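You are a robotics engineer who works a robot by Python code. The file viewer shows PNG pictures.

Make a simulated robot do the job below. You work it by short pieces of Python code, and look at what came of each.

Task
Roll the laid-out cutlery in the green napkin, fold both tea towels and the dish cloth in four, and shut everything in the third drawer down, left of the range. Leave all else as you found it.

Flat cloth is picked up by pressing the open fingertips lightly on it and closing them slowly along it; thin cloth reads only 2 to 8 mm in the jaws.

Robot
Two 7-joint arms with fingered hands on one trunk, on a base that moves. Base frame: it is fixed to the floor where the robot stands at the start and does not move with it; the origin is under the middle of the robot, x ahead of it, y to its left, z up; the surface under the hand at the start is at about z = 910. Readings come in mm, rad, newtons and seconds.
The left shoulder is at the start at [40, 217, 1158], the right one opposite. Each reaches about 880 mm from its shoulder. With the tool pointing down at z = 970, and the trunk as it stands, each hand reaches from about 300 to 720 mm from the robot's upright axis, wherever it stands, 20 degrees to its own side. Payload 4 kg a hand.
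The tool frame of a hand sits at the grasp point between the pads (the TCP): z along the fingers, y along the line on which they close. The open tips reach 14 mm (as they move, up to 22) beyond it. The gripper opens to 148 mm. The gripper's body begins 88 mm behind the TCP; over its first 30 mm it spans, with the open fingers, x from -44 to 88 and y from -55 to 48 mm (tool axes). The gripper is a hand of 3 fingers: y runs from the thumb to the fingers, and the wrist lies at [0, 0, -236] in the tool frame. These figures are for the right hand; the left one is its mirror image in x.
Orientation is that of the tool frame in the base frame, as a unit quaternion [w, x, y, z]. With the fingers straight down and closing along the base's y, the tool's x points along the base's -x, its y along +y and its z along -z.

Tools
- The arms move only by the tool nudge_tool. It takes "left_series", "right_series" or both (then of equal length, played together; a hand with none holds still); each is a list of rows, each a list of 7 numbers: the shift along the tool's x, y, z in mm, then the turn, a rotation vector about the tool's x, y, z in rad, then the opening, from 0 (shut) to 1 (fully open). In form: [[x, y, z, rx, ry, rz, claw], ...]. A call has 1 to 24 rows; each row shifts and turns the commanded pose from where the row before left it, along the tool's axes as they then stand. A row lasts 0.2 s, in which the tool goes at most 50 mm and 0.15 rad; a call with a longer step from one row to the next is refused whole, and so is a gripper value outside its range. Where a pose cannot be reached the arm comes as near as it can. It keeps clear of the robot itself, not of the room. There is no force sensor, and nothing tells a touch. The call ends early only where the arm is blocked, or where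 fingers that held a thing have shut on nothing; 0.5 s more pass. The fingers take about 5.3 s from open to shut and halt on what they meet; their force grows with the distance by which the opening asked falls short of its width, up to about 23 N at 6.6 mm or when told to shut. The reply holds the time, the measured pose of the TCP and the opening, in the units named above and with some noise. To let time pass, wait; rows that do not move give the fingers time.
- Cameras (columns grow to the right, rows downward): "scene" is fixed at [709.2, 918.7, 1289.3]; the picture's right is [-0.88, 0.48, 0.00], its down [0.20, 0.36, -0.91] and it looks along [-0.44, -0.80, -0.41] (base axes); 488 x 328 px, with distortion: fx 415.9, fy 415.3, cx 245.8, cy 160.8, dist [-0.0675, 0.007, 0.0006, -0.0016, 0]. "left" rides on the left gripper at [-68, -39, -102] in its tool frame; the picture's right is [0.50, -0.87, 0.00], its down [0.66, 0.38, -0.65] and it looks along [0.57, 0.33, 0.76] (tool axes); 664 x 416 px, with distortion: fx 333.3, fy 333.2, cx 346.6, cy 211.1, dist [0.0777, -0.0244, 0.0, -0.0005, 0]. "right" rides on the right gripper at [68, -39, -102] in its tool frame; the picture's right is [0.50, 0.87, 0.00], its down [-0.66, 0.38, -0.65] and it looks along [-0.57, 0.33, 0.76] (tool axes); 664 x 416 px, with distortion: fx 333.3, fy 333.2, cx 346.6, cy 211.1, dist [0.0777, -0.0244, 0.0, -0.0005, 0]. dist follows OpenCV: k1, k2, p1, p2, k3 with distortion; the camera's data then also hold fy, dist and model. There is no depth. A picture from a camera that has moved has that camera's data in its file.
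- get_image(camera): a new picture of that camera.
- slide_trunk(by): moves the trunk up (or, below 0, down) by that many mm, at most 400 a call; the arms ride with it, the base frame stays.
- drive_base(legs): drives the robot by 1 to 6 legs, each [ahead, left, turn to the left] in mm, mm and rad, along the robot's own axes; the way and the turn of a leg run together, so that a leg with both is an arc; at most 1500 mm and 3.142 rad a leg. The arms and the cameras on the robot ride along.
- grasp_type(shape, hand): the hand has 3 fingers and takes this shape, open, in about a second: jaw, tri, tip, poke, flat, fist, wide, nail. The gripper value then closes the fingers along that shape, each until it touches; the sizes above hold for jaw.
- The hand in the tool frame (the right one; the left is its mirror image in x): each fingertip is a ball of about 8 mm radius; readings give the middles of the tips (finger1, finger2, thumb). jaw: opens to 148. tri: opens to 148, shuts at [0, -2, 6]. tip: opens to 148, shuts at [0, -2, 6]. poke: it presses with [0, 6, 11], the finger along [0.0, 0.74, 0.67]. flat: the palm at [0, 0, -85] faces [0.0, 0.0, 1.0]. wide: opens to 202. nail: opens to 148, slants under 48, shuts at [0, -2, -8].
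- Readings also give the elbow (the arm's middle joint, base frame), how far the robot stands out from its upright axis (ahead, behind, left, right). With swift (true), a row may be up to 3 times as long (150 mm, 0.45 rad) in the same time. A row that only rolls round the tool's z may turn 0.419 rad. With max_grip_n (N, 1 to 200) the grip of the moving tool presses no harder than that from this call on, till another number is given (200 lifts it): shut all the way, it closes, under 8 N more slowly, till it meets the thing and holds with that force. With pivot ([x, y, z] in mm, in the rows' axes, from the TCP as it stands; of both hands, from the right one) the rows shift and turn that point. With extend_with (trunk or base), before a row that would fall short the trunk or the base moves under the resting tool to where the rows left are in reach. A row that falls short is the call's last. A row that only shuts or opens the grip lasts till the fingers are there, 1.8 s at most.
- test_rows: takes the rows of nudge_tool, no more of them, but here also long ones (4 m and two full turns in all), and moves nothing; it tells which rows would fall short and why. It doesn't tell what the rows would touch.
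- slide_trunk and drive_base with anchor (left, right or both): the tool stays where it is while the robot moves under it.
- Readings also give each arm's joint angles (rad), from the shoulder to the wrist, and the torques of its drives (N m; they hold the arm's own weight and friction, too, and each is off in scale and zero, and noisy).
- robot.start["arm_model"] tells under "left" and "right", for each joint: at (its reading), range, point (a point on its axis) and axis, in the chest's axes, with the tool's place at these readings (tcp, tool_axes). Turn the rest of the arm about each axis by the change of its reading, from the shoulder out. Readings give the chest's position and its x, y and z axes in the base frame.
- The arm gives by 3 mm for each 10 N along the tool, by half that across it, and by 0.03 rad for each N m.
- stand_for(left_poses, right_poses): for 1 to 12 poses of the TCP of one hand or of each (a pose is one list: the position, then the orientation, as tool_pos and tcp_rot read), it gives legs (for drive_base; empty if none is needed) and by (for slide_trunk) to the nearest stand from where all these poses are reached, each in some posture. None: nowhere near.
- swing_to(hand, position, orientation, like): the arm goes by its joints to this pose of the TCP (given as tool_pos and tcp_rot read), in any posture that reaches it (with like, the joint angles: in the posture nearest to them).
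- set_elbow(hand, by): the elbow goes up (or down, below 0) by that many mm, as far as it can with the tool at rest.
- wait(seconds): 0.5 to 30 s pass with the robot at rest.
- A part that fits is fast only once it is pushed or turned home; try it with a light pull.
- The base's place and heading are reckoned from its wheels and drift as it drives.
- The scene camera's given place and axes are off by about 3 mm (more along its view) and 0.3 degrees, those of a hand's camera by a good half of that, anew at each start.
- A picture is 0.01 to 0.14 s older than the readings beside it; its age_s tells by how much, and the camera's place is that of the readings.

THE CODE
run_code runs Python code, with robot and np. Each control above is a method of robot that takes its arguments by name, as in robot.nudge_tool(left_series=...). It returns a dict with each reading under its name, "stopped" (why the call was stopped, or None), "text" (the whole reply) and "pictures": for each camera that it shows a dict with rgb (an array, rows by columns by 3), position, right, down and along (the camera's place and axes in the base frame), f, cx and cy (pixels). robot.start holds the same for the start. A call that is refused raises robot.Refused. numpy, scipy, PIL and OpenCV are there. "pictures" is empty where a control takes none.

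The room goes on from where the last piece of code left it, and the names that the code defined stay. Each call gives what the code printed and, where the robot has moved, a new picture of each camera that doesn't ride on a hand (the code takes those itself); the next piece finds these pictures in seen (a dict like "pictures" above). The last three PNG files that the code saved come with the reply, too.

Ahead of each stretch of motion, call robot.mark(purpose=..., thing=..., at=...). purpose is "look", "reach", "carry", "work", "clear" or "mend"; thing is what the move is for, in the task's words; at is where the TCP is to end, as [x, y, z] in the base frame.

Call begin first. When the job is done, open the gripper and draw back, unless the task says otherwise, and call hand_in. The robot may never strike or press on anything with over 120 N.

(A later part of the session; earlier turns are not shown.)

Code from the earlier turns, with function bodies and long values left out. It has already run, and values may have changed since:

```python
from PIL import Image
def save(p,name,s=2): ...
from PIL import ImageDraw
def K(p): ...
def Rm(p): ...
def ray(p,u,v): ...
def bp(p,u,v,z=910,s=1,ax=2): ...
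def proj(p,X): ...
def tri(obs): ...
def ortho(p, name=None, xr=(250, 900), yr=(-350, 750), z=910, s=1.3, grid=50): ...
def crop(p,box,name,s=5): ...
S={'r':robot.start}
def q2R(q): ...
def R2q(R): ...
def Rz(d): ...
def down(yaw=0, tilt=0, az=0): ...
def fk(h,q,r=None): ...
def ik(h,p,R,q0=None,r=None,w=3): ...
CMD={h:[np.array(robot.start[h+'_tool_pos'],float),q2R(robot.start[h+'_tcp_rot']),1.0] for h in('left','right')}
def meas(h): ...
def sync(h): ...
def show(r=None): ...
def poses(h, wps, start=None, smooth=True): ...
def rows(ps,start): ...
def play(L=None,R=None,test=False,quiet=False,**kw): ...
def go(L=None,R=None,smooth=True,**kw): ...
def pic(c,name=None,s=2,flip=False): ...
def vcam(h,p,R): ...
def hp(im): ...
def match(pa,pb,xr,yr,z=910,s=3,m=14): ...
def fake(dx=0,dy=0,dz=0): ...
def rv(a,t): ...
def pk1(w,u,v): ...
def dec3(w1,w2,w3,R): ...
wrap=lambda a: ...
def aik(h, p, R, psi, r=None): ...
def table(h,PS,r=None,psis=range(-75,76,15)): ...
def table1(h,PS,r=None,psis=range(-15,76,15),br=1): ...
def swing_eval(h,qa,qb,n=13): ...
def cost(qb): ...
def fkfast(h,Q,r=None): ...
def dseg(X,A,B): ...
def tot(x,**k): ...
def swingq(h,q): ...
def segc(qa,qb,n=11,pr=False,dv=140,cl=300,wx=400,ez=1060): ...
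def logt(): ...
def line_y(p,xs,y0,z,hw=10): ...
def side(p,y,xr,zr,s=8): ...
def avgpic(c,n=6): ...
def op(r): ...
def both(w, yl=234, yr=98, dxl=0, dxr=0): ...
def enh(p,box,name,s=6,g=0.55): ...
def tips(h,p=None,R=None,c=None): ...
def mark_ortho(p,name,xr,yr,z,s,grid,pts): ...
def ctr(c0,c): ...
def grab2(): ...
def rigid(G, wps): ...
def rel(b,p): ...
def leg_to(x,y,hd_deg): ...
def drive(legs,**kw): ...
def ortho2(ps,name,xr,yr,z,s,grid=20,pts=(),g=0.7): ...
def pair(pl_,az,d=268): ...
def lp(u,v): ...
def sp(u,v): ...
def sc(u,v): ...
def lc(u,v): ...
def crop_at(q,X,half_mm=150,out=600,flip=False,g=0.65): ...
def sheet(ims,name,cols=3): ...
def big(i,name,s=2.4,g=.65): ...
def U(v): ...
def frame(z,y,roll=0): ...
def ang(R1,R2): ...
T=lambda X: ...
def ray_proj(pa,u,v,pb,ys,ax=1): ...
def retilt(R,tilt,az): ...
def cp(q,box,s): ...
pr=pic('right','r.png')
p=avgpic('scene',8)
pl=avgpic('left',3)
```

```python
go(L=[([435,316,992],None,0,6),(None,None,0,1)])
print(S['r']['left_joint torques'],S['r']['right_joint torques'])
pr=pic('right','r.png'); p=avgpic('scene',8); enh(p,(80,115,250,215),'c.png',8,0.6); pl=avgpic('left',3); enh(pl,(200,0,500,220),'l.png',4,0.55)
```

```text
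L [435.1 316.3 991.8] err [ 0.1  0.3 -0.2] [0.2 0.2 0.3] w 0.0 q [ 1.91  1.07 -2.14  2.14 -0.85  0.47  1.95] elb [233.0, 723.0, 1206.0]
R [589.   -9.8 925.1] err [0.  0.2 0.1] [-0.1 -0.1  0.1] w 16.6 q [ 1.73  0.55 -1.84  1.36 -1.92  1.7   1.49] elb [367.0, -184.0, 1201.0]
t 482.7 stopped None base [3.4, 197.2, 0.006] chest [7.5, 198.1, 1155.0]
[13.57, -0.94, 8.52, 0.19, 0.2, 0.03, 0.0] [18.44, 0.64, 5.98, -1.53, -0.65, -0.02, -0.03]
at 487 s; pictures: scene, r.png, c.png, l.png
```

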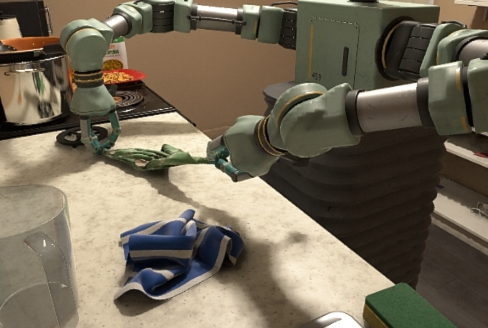

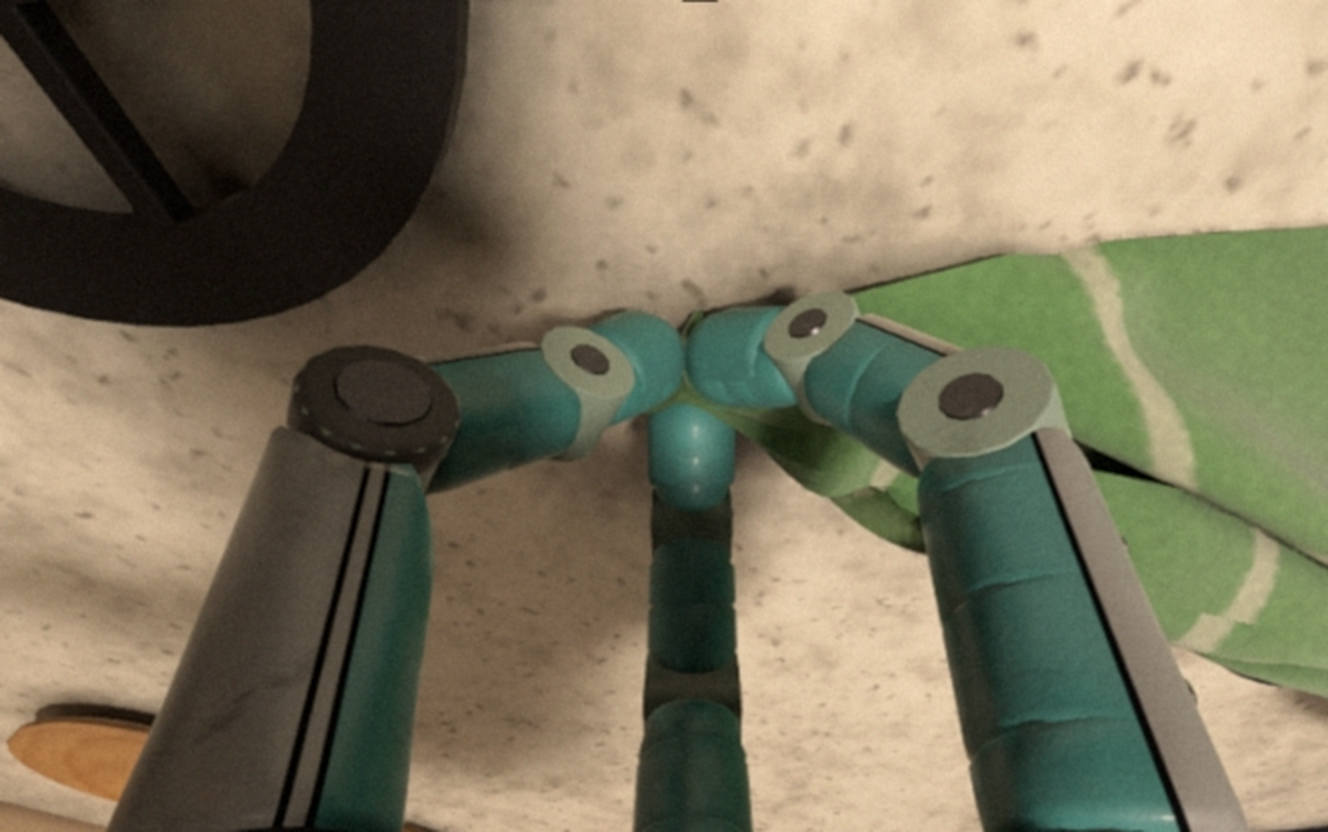

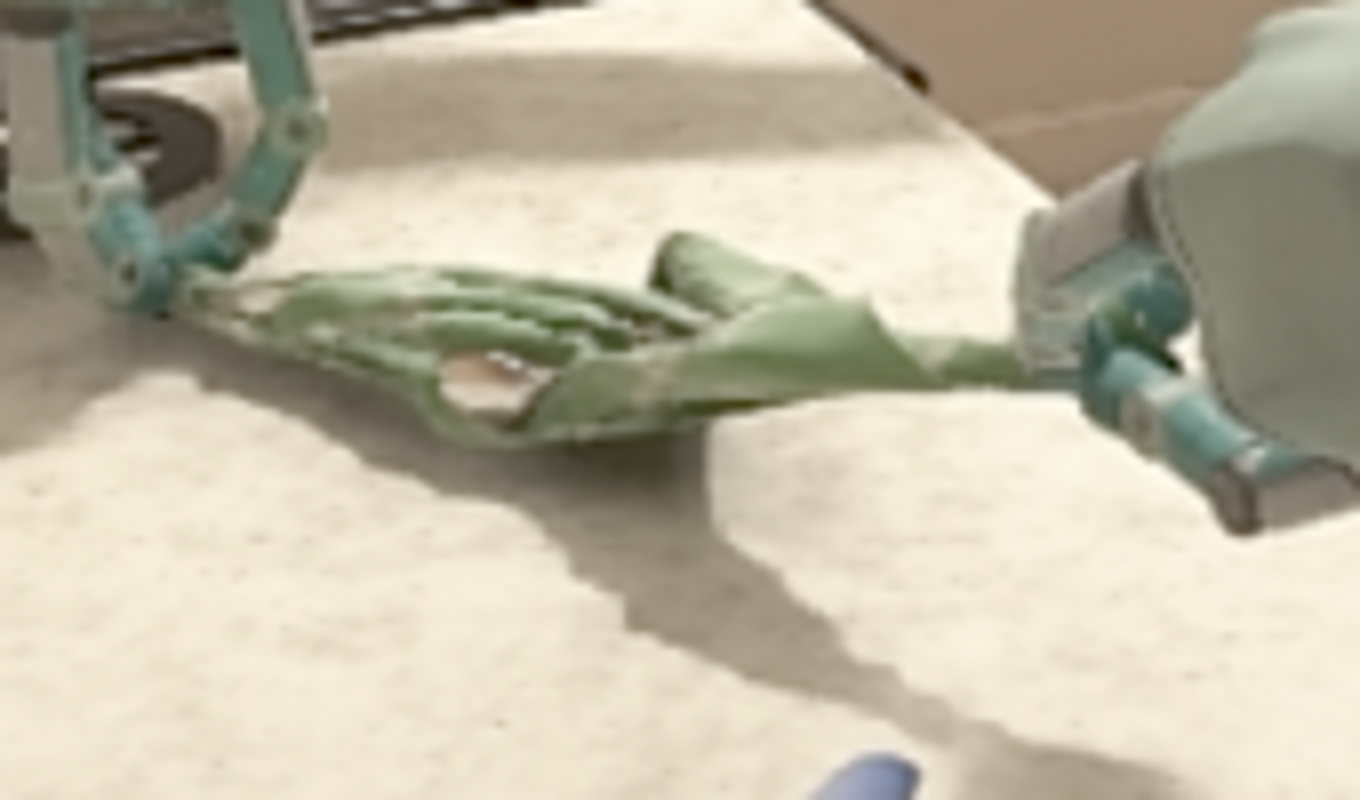

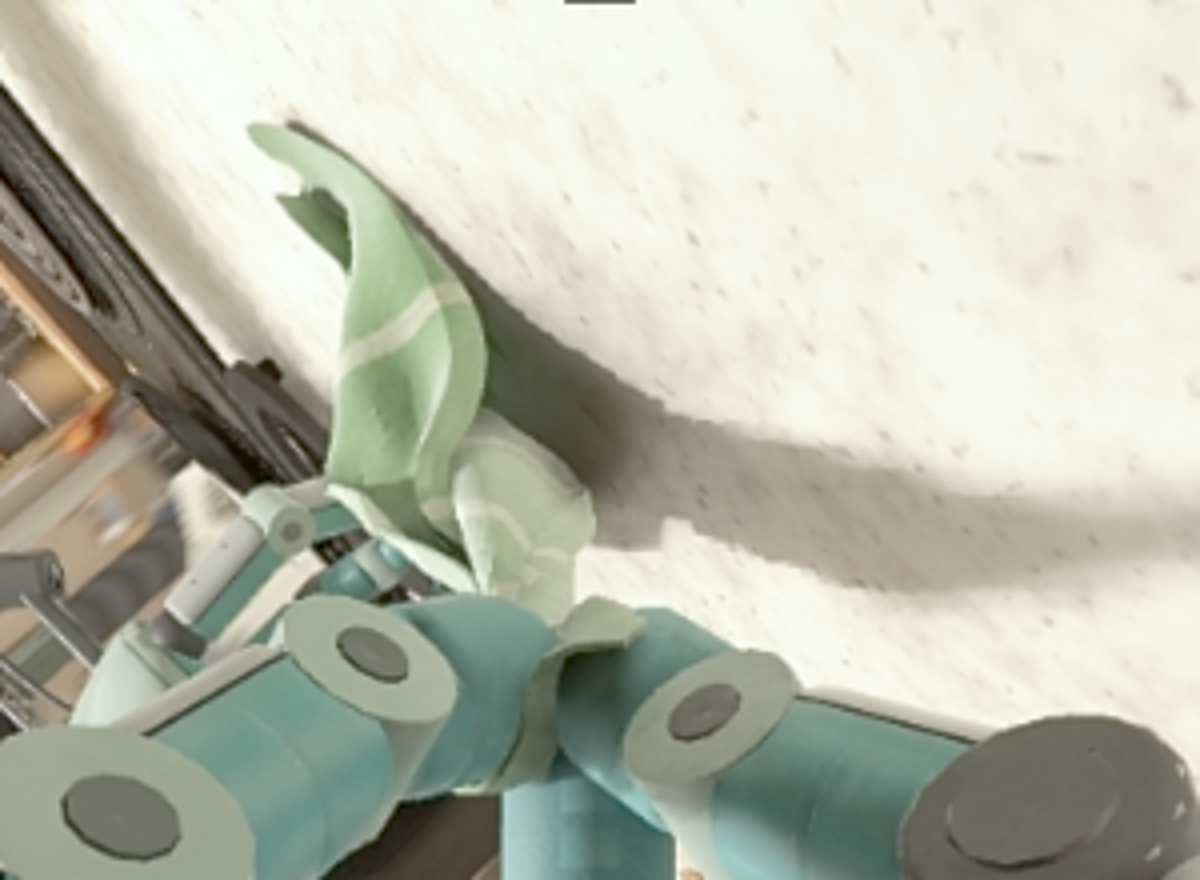

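```python
robot.mark(purpose='mend',thing='green napkin',at=[395,240,975])
R3=retilt(CMD['left'][1],45,-85)
kw=dict(L=[([440,275,985],None,0,3),([395,235,975],R3,0,5)])
r=go(test=True,**kw)
if 'every row' in r['text']:
    go(**kw)
    pr=pic('right','r.png'); p=avgpic('scene',8); enh(p,(80,115,250,215),'c.png',8,0.6); pl=avgpic('left',3); save(pl,'l.png',2)
```

```text
left rows 8 max step 15.9 0.047
every row is in reach
left fingertips at the last pose, as now bent (base frame): [[389.0, 224.0, 973.0], [402.0, 228.0, 972.0], [395.0, 234.0, 967.0]]
L [395.4 234.7 976.1] err [ 0.4 -0.3  1.1] [0.  0.1 0.2] w 0.0 q [ 2.2   0.6  -2.48  2.27 -0.82  0.13  2.38] elb [305.9, 607.0, 1321.0]
R [589.1 -11.1 925. ] err [ 0.1 -1.1  0. ] [ 0.  -0.1  0.1] w 16.6 q [ 1.73  0.55 -1.84  1.36 -1.92  1.7   1.49] elb [367.0, -184.0, 1201.0]
t 488.9 stopped None base [3.4, 197.2, 0.006] chest [7.5, 196.9, 1155.0]
at 489 s; pictures: scene, r.png, c.png, l.png
```

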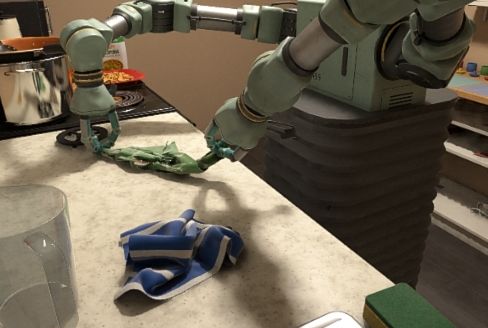

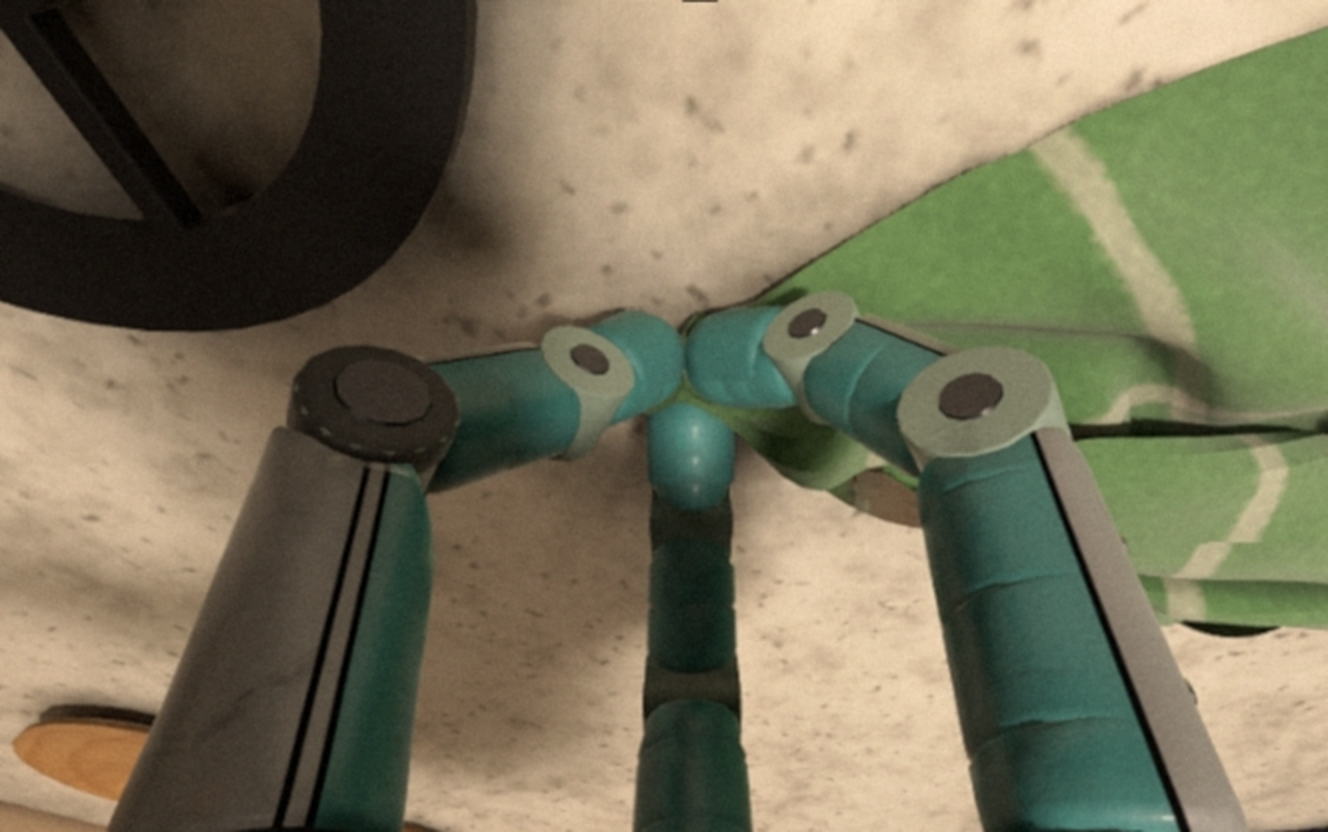

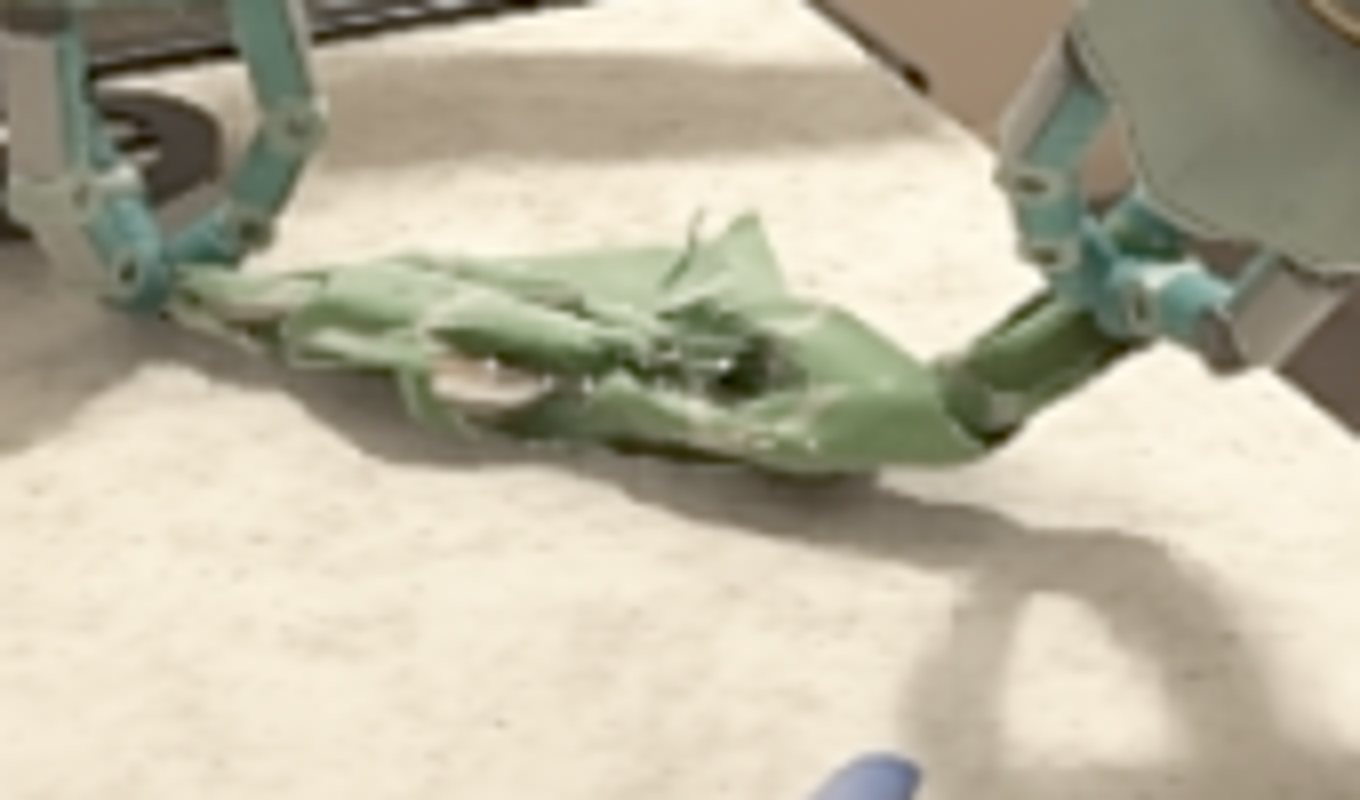

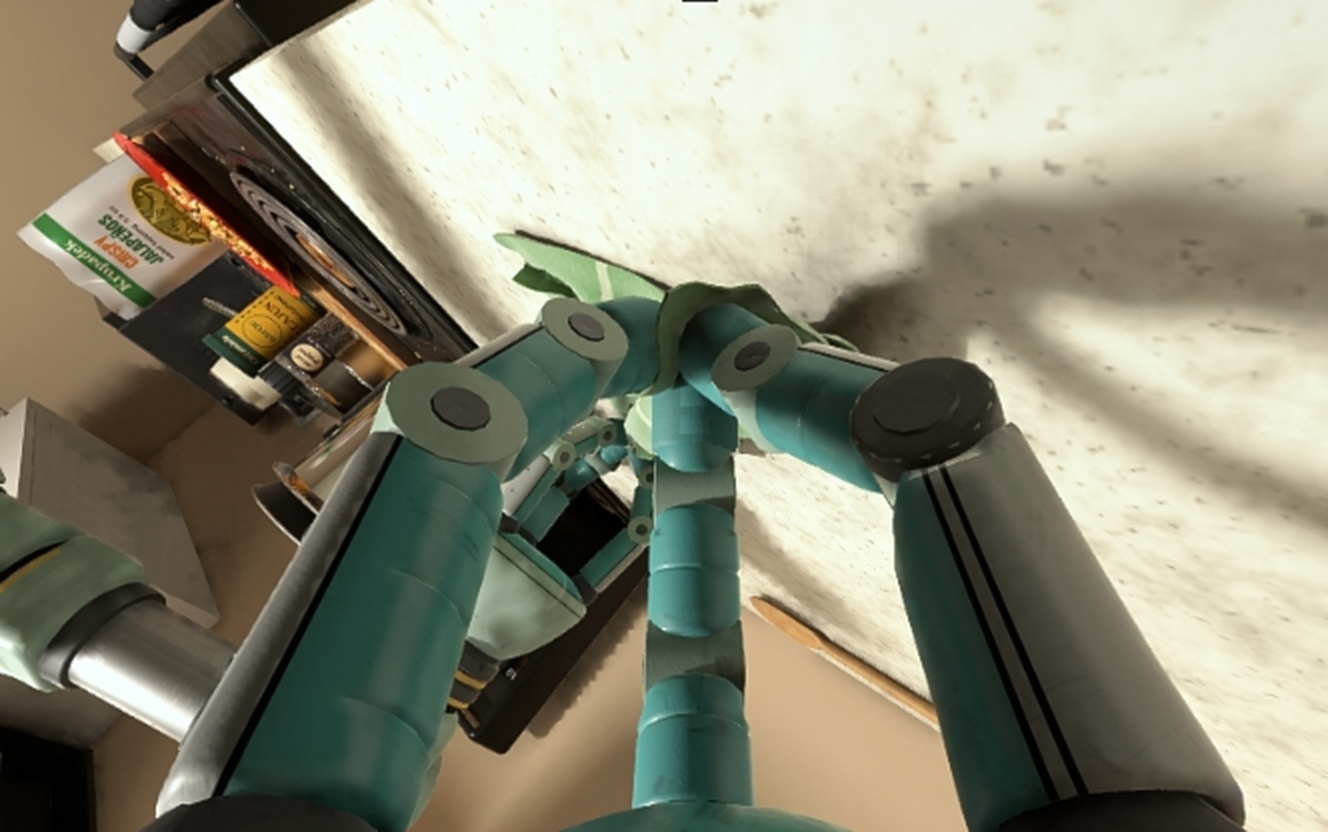

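```python
robot.mark(purpose='mend',thing='green napkin',at=[535,130,1060])
go(R=[(None,None,.2,1)],quiet=True)
go(R=[([589,-10,975],None,.35,3),([545,120,1065],None,.75,9)])
pr=avgpic('right',4); save(pr,'r.png',2); p=avgpic('scene',8); enh(p,(80,115,250,215),'c.png',8,0.6)
ortho2([pr],'o.png',(380,640),(-40,270),922,4,grid=20)
```

```text
L [395.4 236.1 975.8] err [0.4 1.1 0.8] [0.  0.2 0.1] w 0.0 q [ 2.2   0.6  -2.48  2.27 -0.82  0.13  2.38] elb [305.9, 607.0, 1321.0]
R [ 544.7  120.7 1065. ] err [-0.3  0.7  0. ] [-0.2 -0.2  0.1] w 107.5 q [ 1.97  0.32 -1.75  1.39 -1.83  1.93  1.64] elb [374.0, -106.0, 1288.0]
t 493.0 stopped None base [3.4, 197.2, 0.006] chest [7.7, 198.6, 1155.0]
at 493 s; pictures: scene, r.png, c.png, o.png
```

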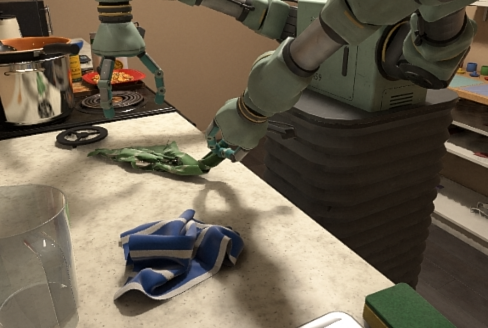

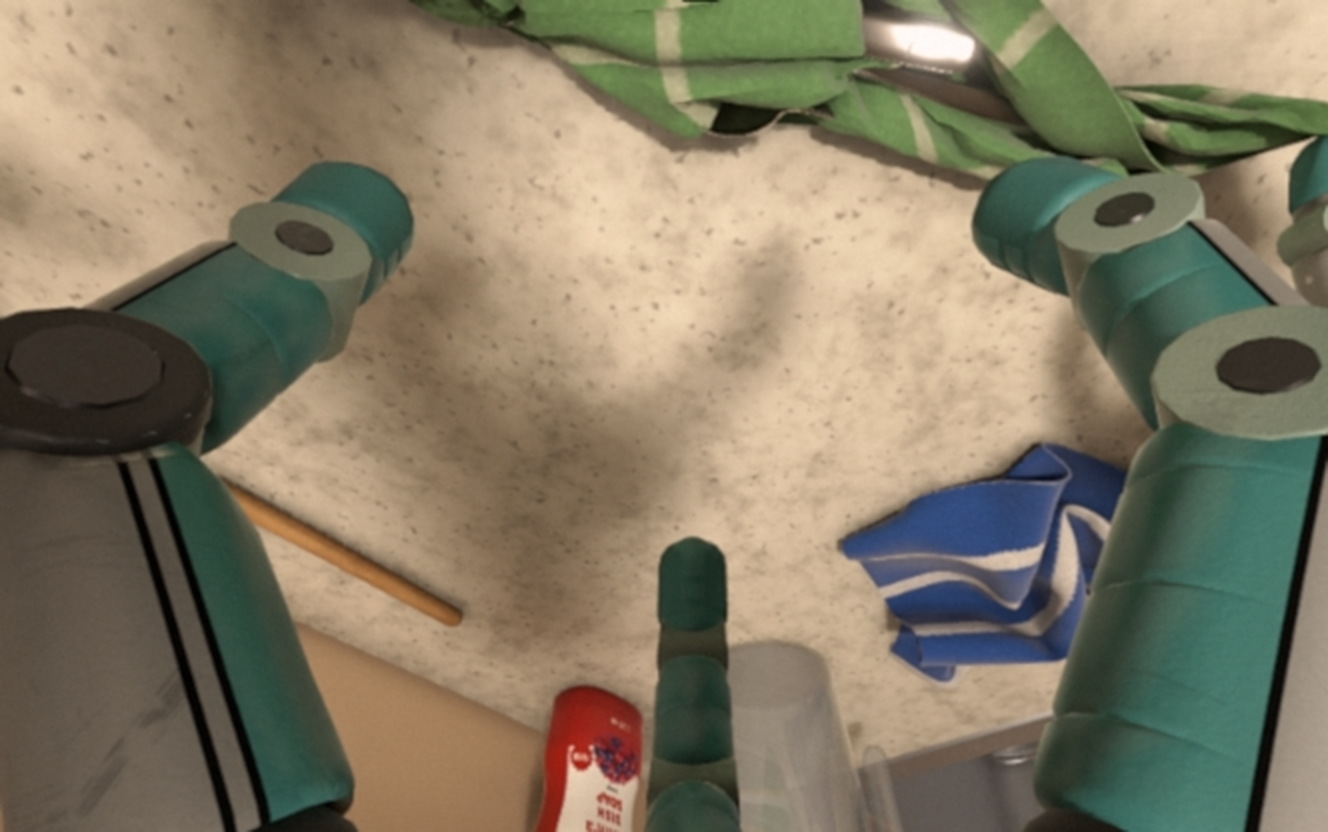

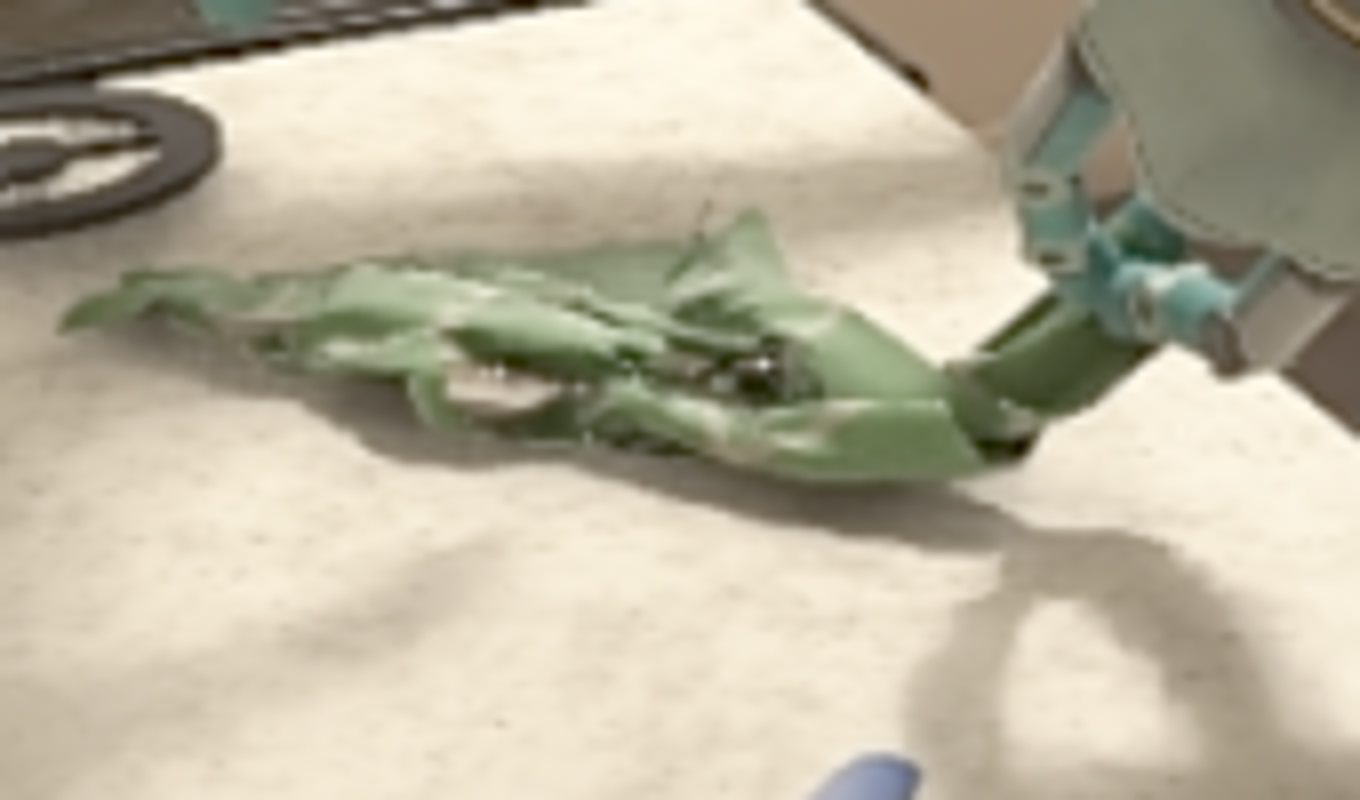

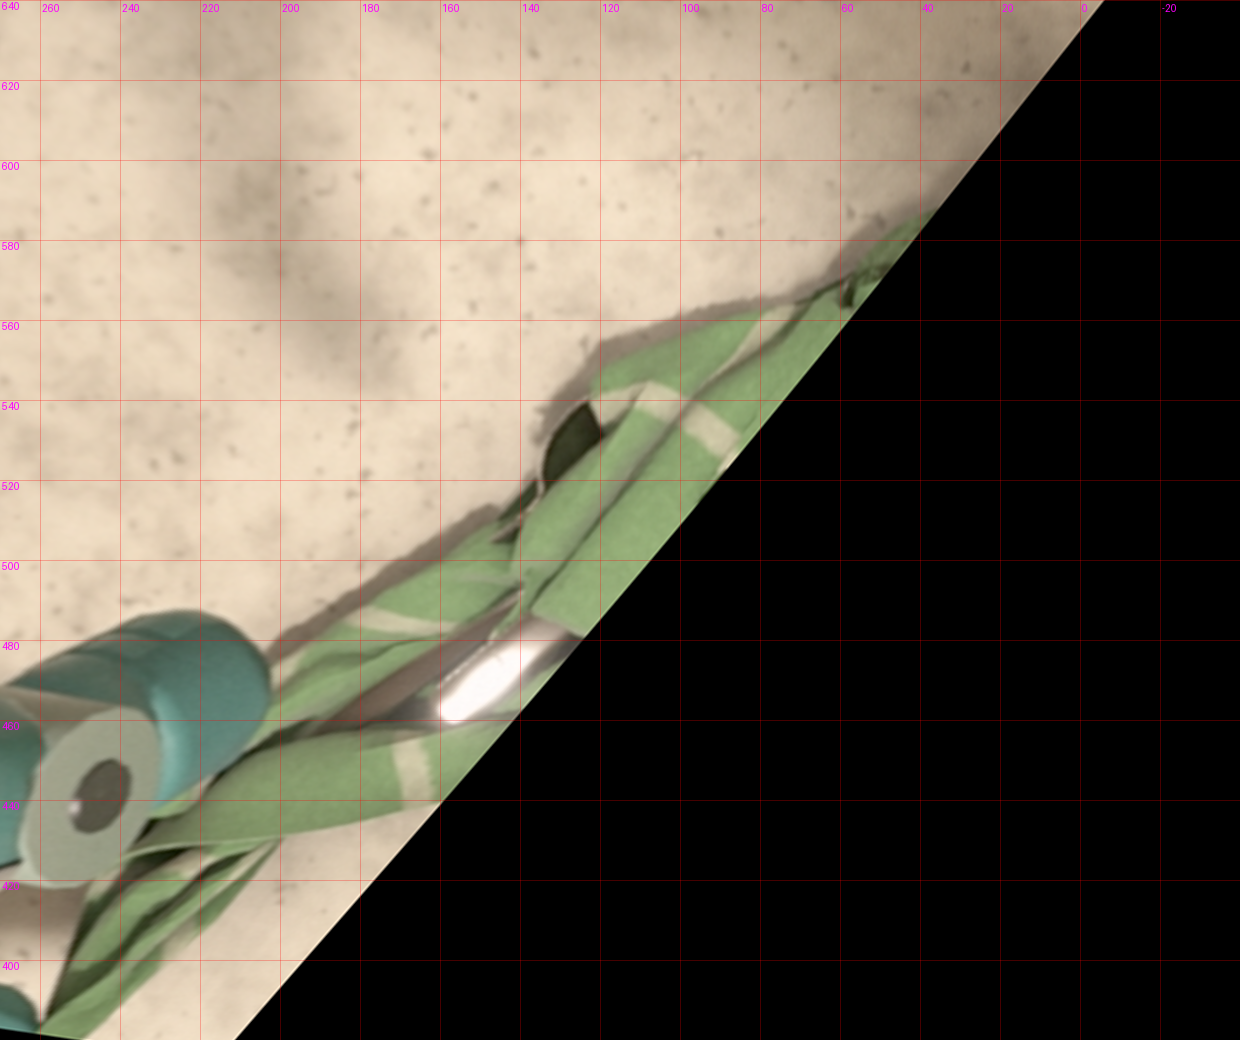

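```python
robot.mark(purpose='mend',thing='green napkin',at=[455,55,1050])
go(R=[([455,55,1050],None,.8,5)])
pr=avgpic('right',5); save(pr,'r.png',2)
ortho2([pr],'o.png',(370,640),(-40,270),922,4,grid=20)
```

```text
L [395.3 235.1 975.5] err [0.3 0.1 0.5] [0.  0.2 0.1] w 0.0 q [ 2.2   0.6  -2.48  2.27 -0.82  0.13  2.38] elb [306.0, 607.0, 1320.0]
R [ 454.7   54.1 1050.3] err [-0.3 -0.9  0.3] [ 0.1 -0.3  0.1] w 118.1 q [ 1.98  0.61 -1.7   1.89 -1.84  1.91  1.87] elb [336.0, -202.0, 1278.0]
t 494.6 stopped None base [3.4, 197.2, 0.006] chest [7.1, 197.3, 1155.0]
at 495 s; pictures: scene, r.png, o.png
```

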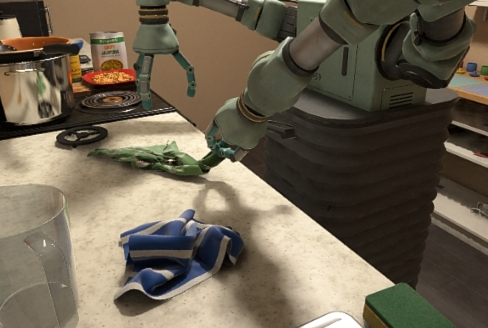

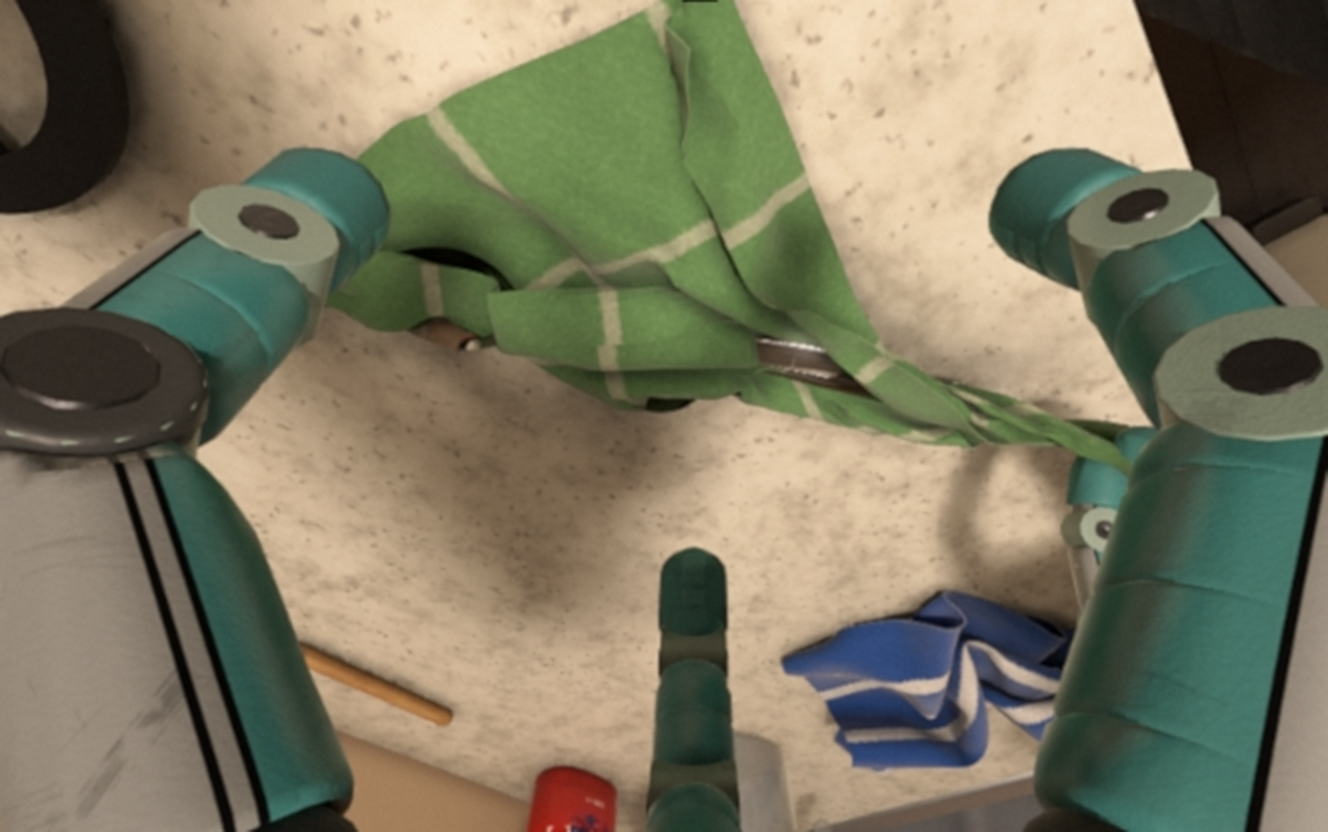

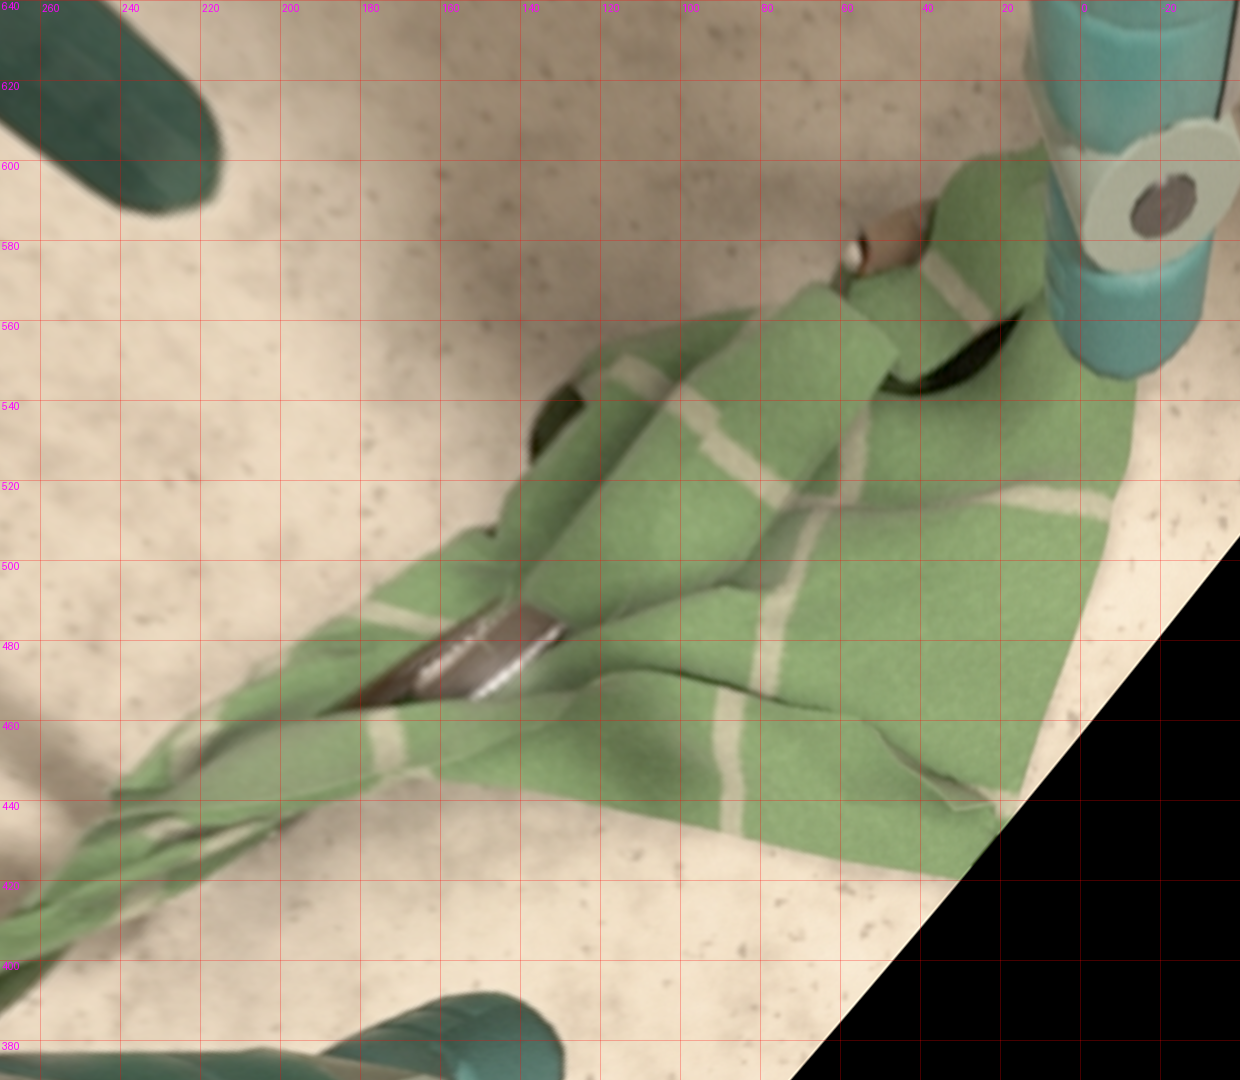

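```python
robot.mark(purpose='mend',thing='green napkin',at=[415,205,1065])
R4=retilt(CMD['left'][1],30,-85)
kw=dict(L=[([415,205,1065],R4,0,6)])
r=go(test=True,**kw)
if 'every row' in r['text']:
    go(**kw)
    pr=avgpic('right',3); enh(pr,(260,0,664,300),'r.png',4,0.7); p=avgpic('scene',8); enh(p,(80,85,250,205),'c.png',8,0.6)
```

```text
left rows 6 max step 16.2 0.044
every row is in reach
left fingertips at the last pose, as now bent (base frame): [[409.0, 195.0, 1060.0], [422.0, 199.0, 1060.0], [415.0, 206.0, 1057.0]]
L [ 414.9  205.1 1065.4] err [-0.1  0.1  0.4] [-0.1  0.1  0.2] w 0.0 q [ 2.46  0.38 -2.35  2.07 -0.71  0.59  2.39] elb [277.0, 532.0, 1411.0]
R [ 454.9   54.  1049.8] err [-0.1 -1.  -0.2] [ 0.  -0.1  0.1] w 118.1 q [ 1.98  0.61 -1.7   1.88 -1.84  1.91  1.86] elb [336.0, -202.0, 1278.0]
t 496.4 stopped None base [3.4, 197.2, 0.006] chest [7.4, 197.3, 1154.9]
at 500 s; pictures: scene, r.png, c.png
```

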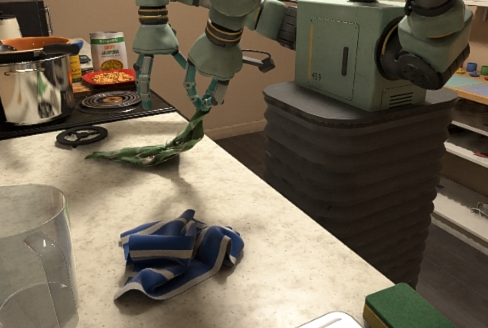

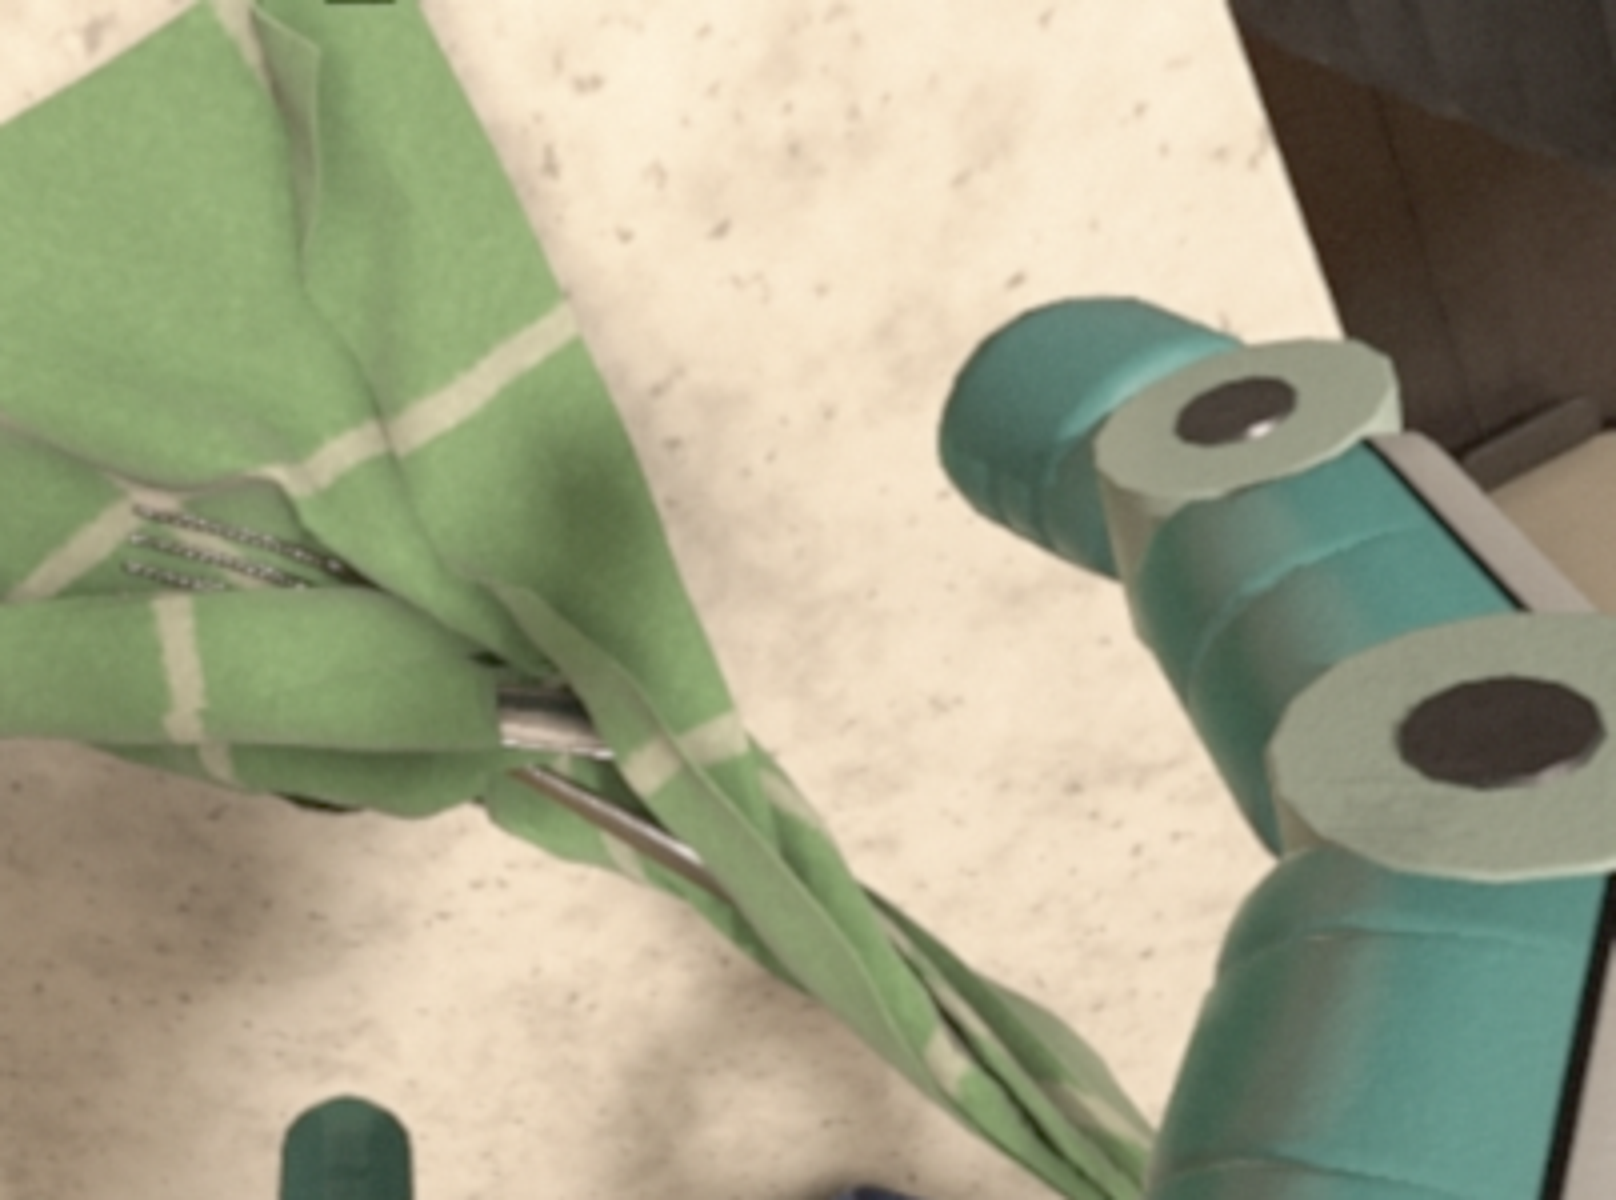

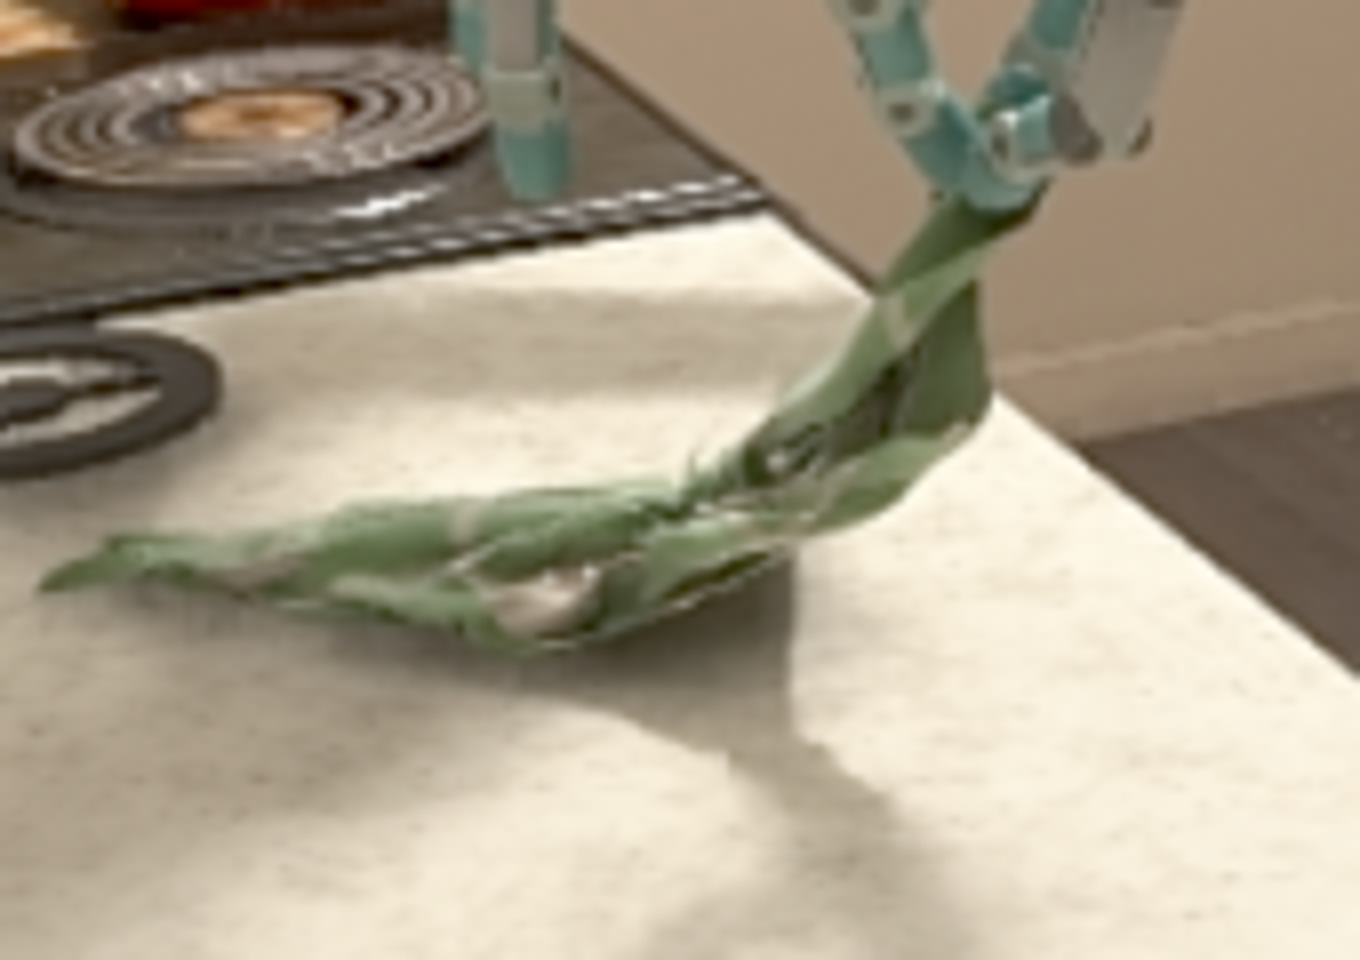

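```python
R_=cp(pr,(260,0),4)
for nme,(u,v) in dict(tine=(135,540),hole=(512,770),cover=(715,885),spoon0=(500,720),spoon1=(600,730),stripe225=(945,1065)).items():
    print(nme,[bp(pr,*R_(u,v)[1:3],z).round().tolist() for z in (920,940,960,980,1000,1020)])
p=avgpic('scene',20)
I=Image.fromarray(((np.asarray(p['rgb'])/255.)**.5*255).astype(np.uint8)).crop((135,115,215,175)).resize((80*16,60*16),Image.BICUBIC); d=ImageDraw.Draw(I)
for k,(u,v) in dict(hole=(512,770),cover=(715,885),spoon1=(600,730)).items():
    Xs=np.array([bp(pr,*R_(u,v)[1:3],z) for z in range(930,1001,10)]); uv=(proj(p,Xs)+.5-[135,115])*16
    for X,w in zip(Xs,uv):
        d.ellipse([w[0]-2,w[1]-2,w[0]+2,w[1]+2],fill=(255,0,0)); d.text(tuple(w+3),'%d'%round(X[2]),fill=(0,0,255))
    d.text(tuple(uv[-1]+[0,-15]),k,fill=(255,0,0))
I.save('c.png'); pl=avgpic('left',3); save(pl,'l.png',2)
```

```text
tine [[515.0, 63.0, 920.0], [506.0, 57.0, 940.0], [496.0, 51.0, 960.0], [487.0, 45.0, 980.0], [477.0, 39.0, 1000.0], [467.0, 33.0, 1020.0]]
hole [[492.0, 154.0, 920.0], [484.0, 141.0, 940.0], [477.0, 127.0, 960.0], [469.0, 113.0, 980.0], [462.0, 99.0, 1000.0], [454.0, 85.0, 1020.0]]
cover [[475.0, 213.0, 920.0], [469.0, 194.0, 940.0], [463.0, 175.0, 960.0], [457.0, 156.0, 980.0], [451.0, 137.0, 1000.0], [444.0, 118.0, 1020.0]]
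spoon0 [[486.0, 142.0, 920.0], [479.0, 129.0, 940.0], [472.0, 116.0, 960.0], [465.0, 104.0, 980.0], [458.0, 91.0, 1000.0], [451.0, 78.0, 1020.0]]
spoon1 [[471.0, 158.0, 920.0], [465.0, 143.0, 940.0], [460.0, 129.0, 960.0], [454.0, 115.0, 980.0], [448.0, 101.0, 1000.0], [442.0, 87.0, 1020.0]]
stripe225 [[461.0, 308.0, 920.0], [456.0, 281.0, 940.0], [451.0, 254.0, 960.0], [447.0, 226.0, 980.0], [442.0, 199.0, 1000.0], [437.0, 172.0, 1020.0]]
at 500 s; pictures: c.png, l.png
```

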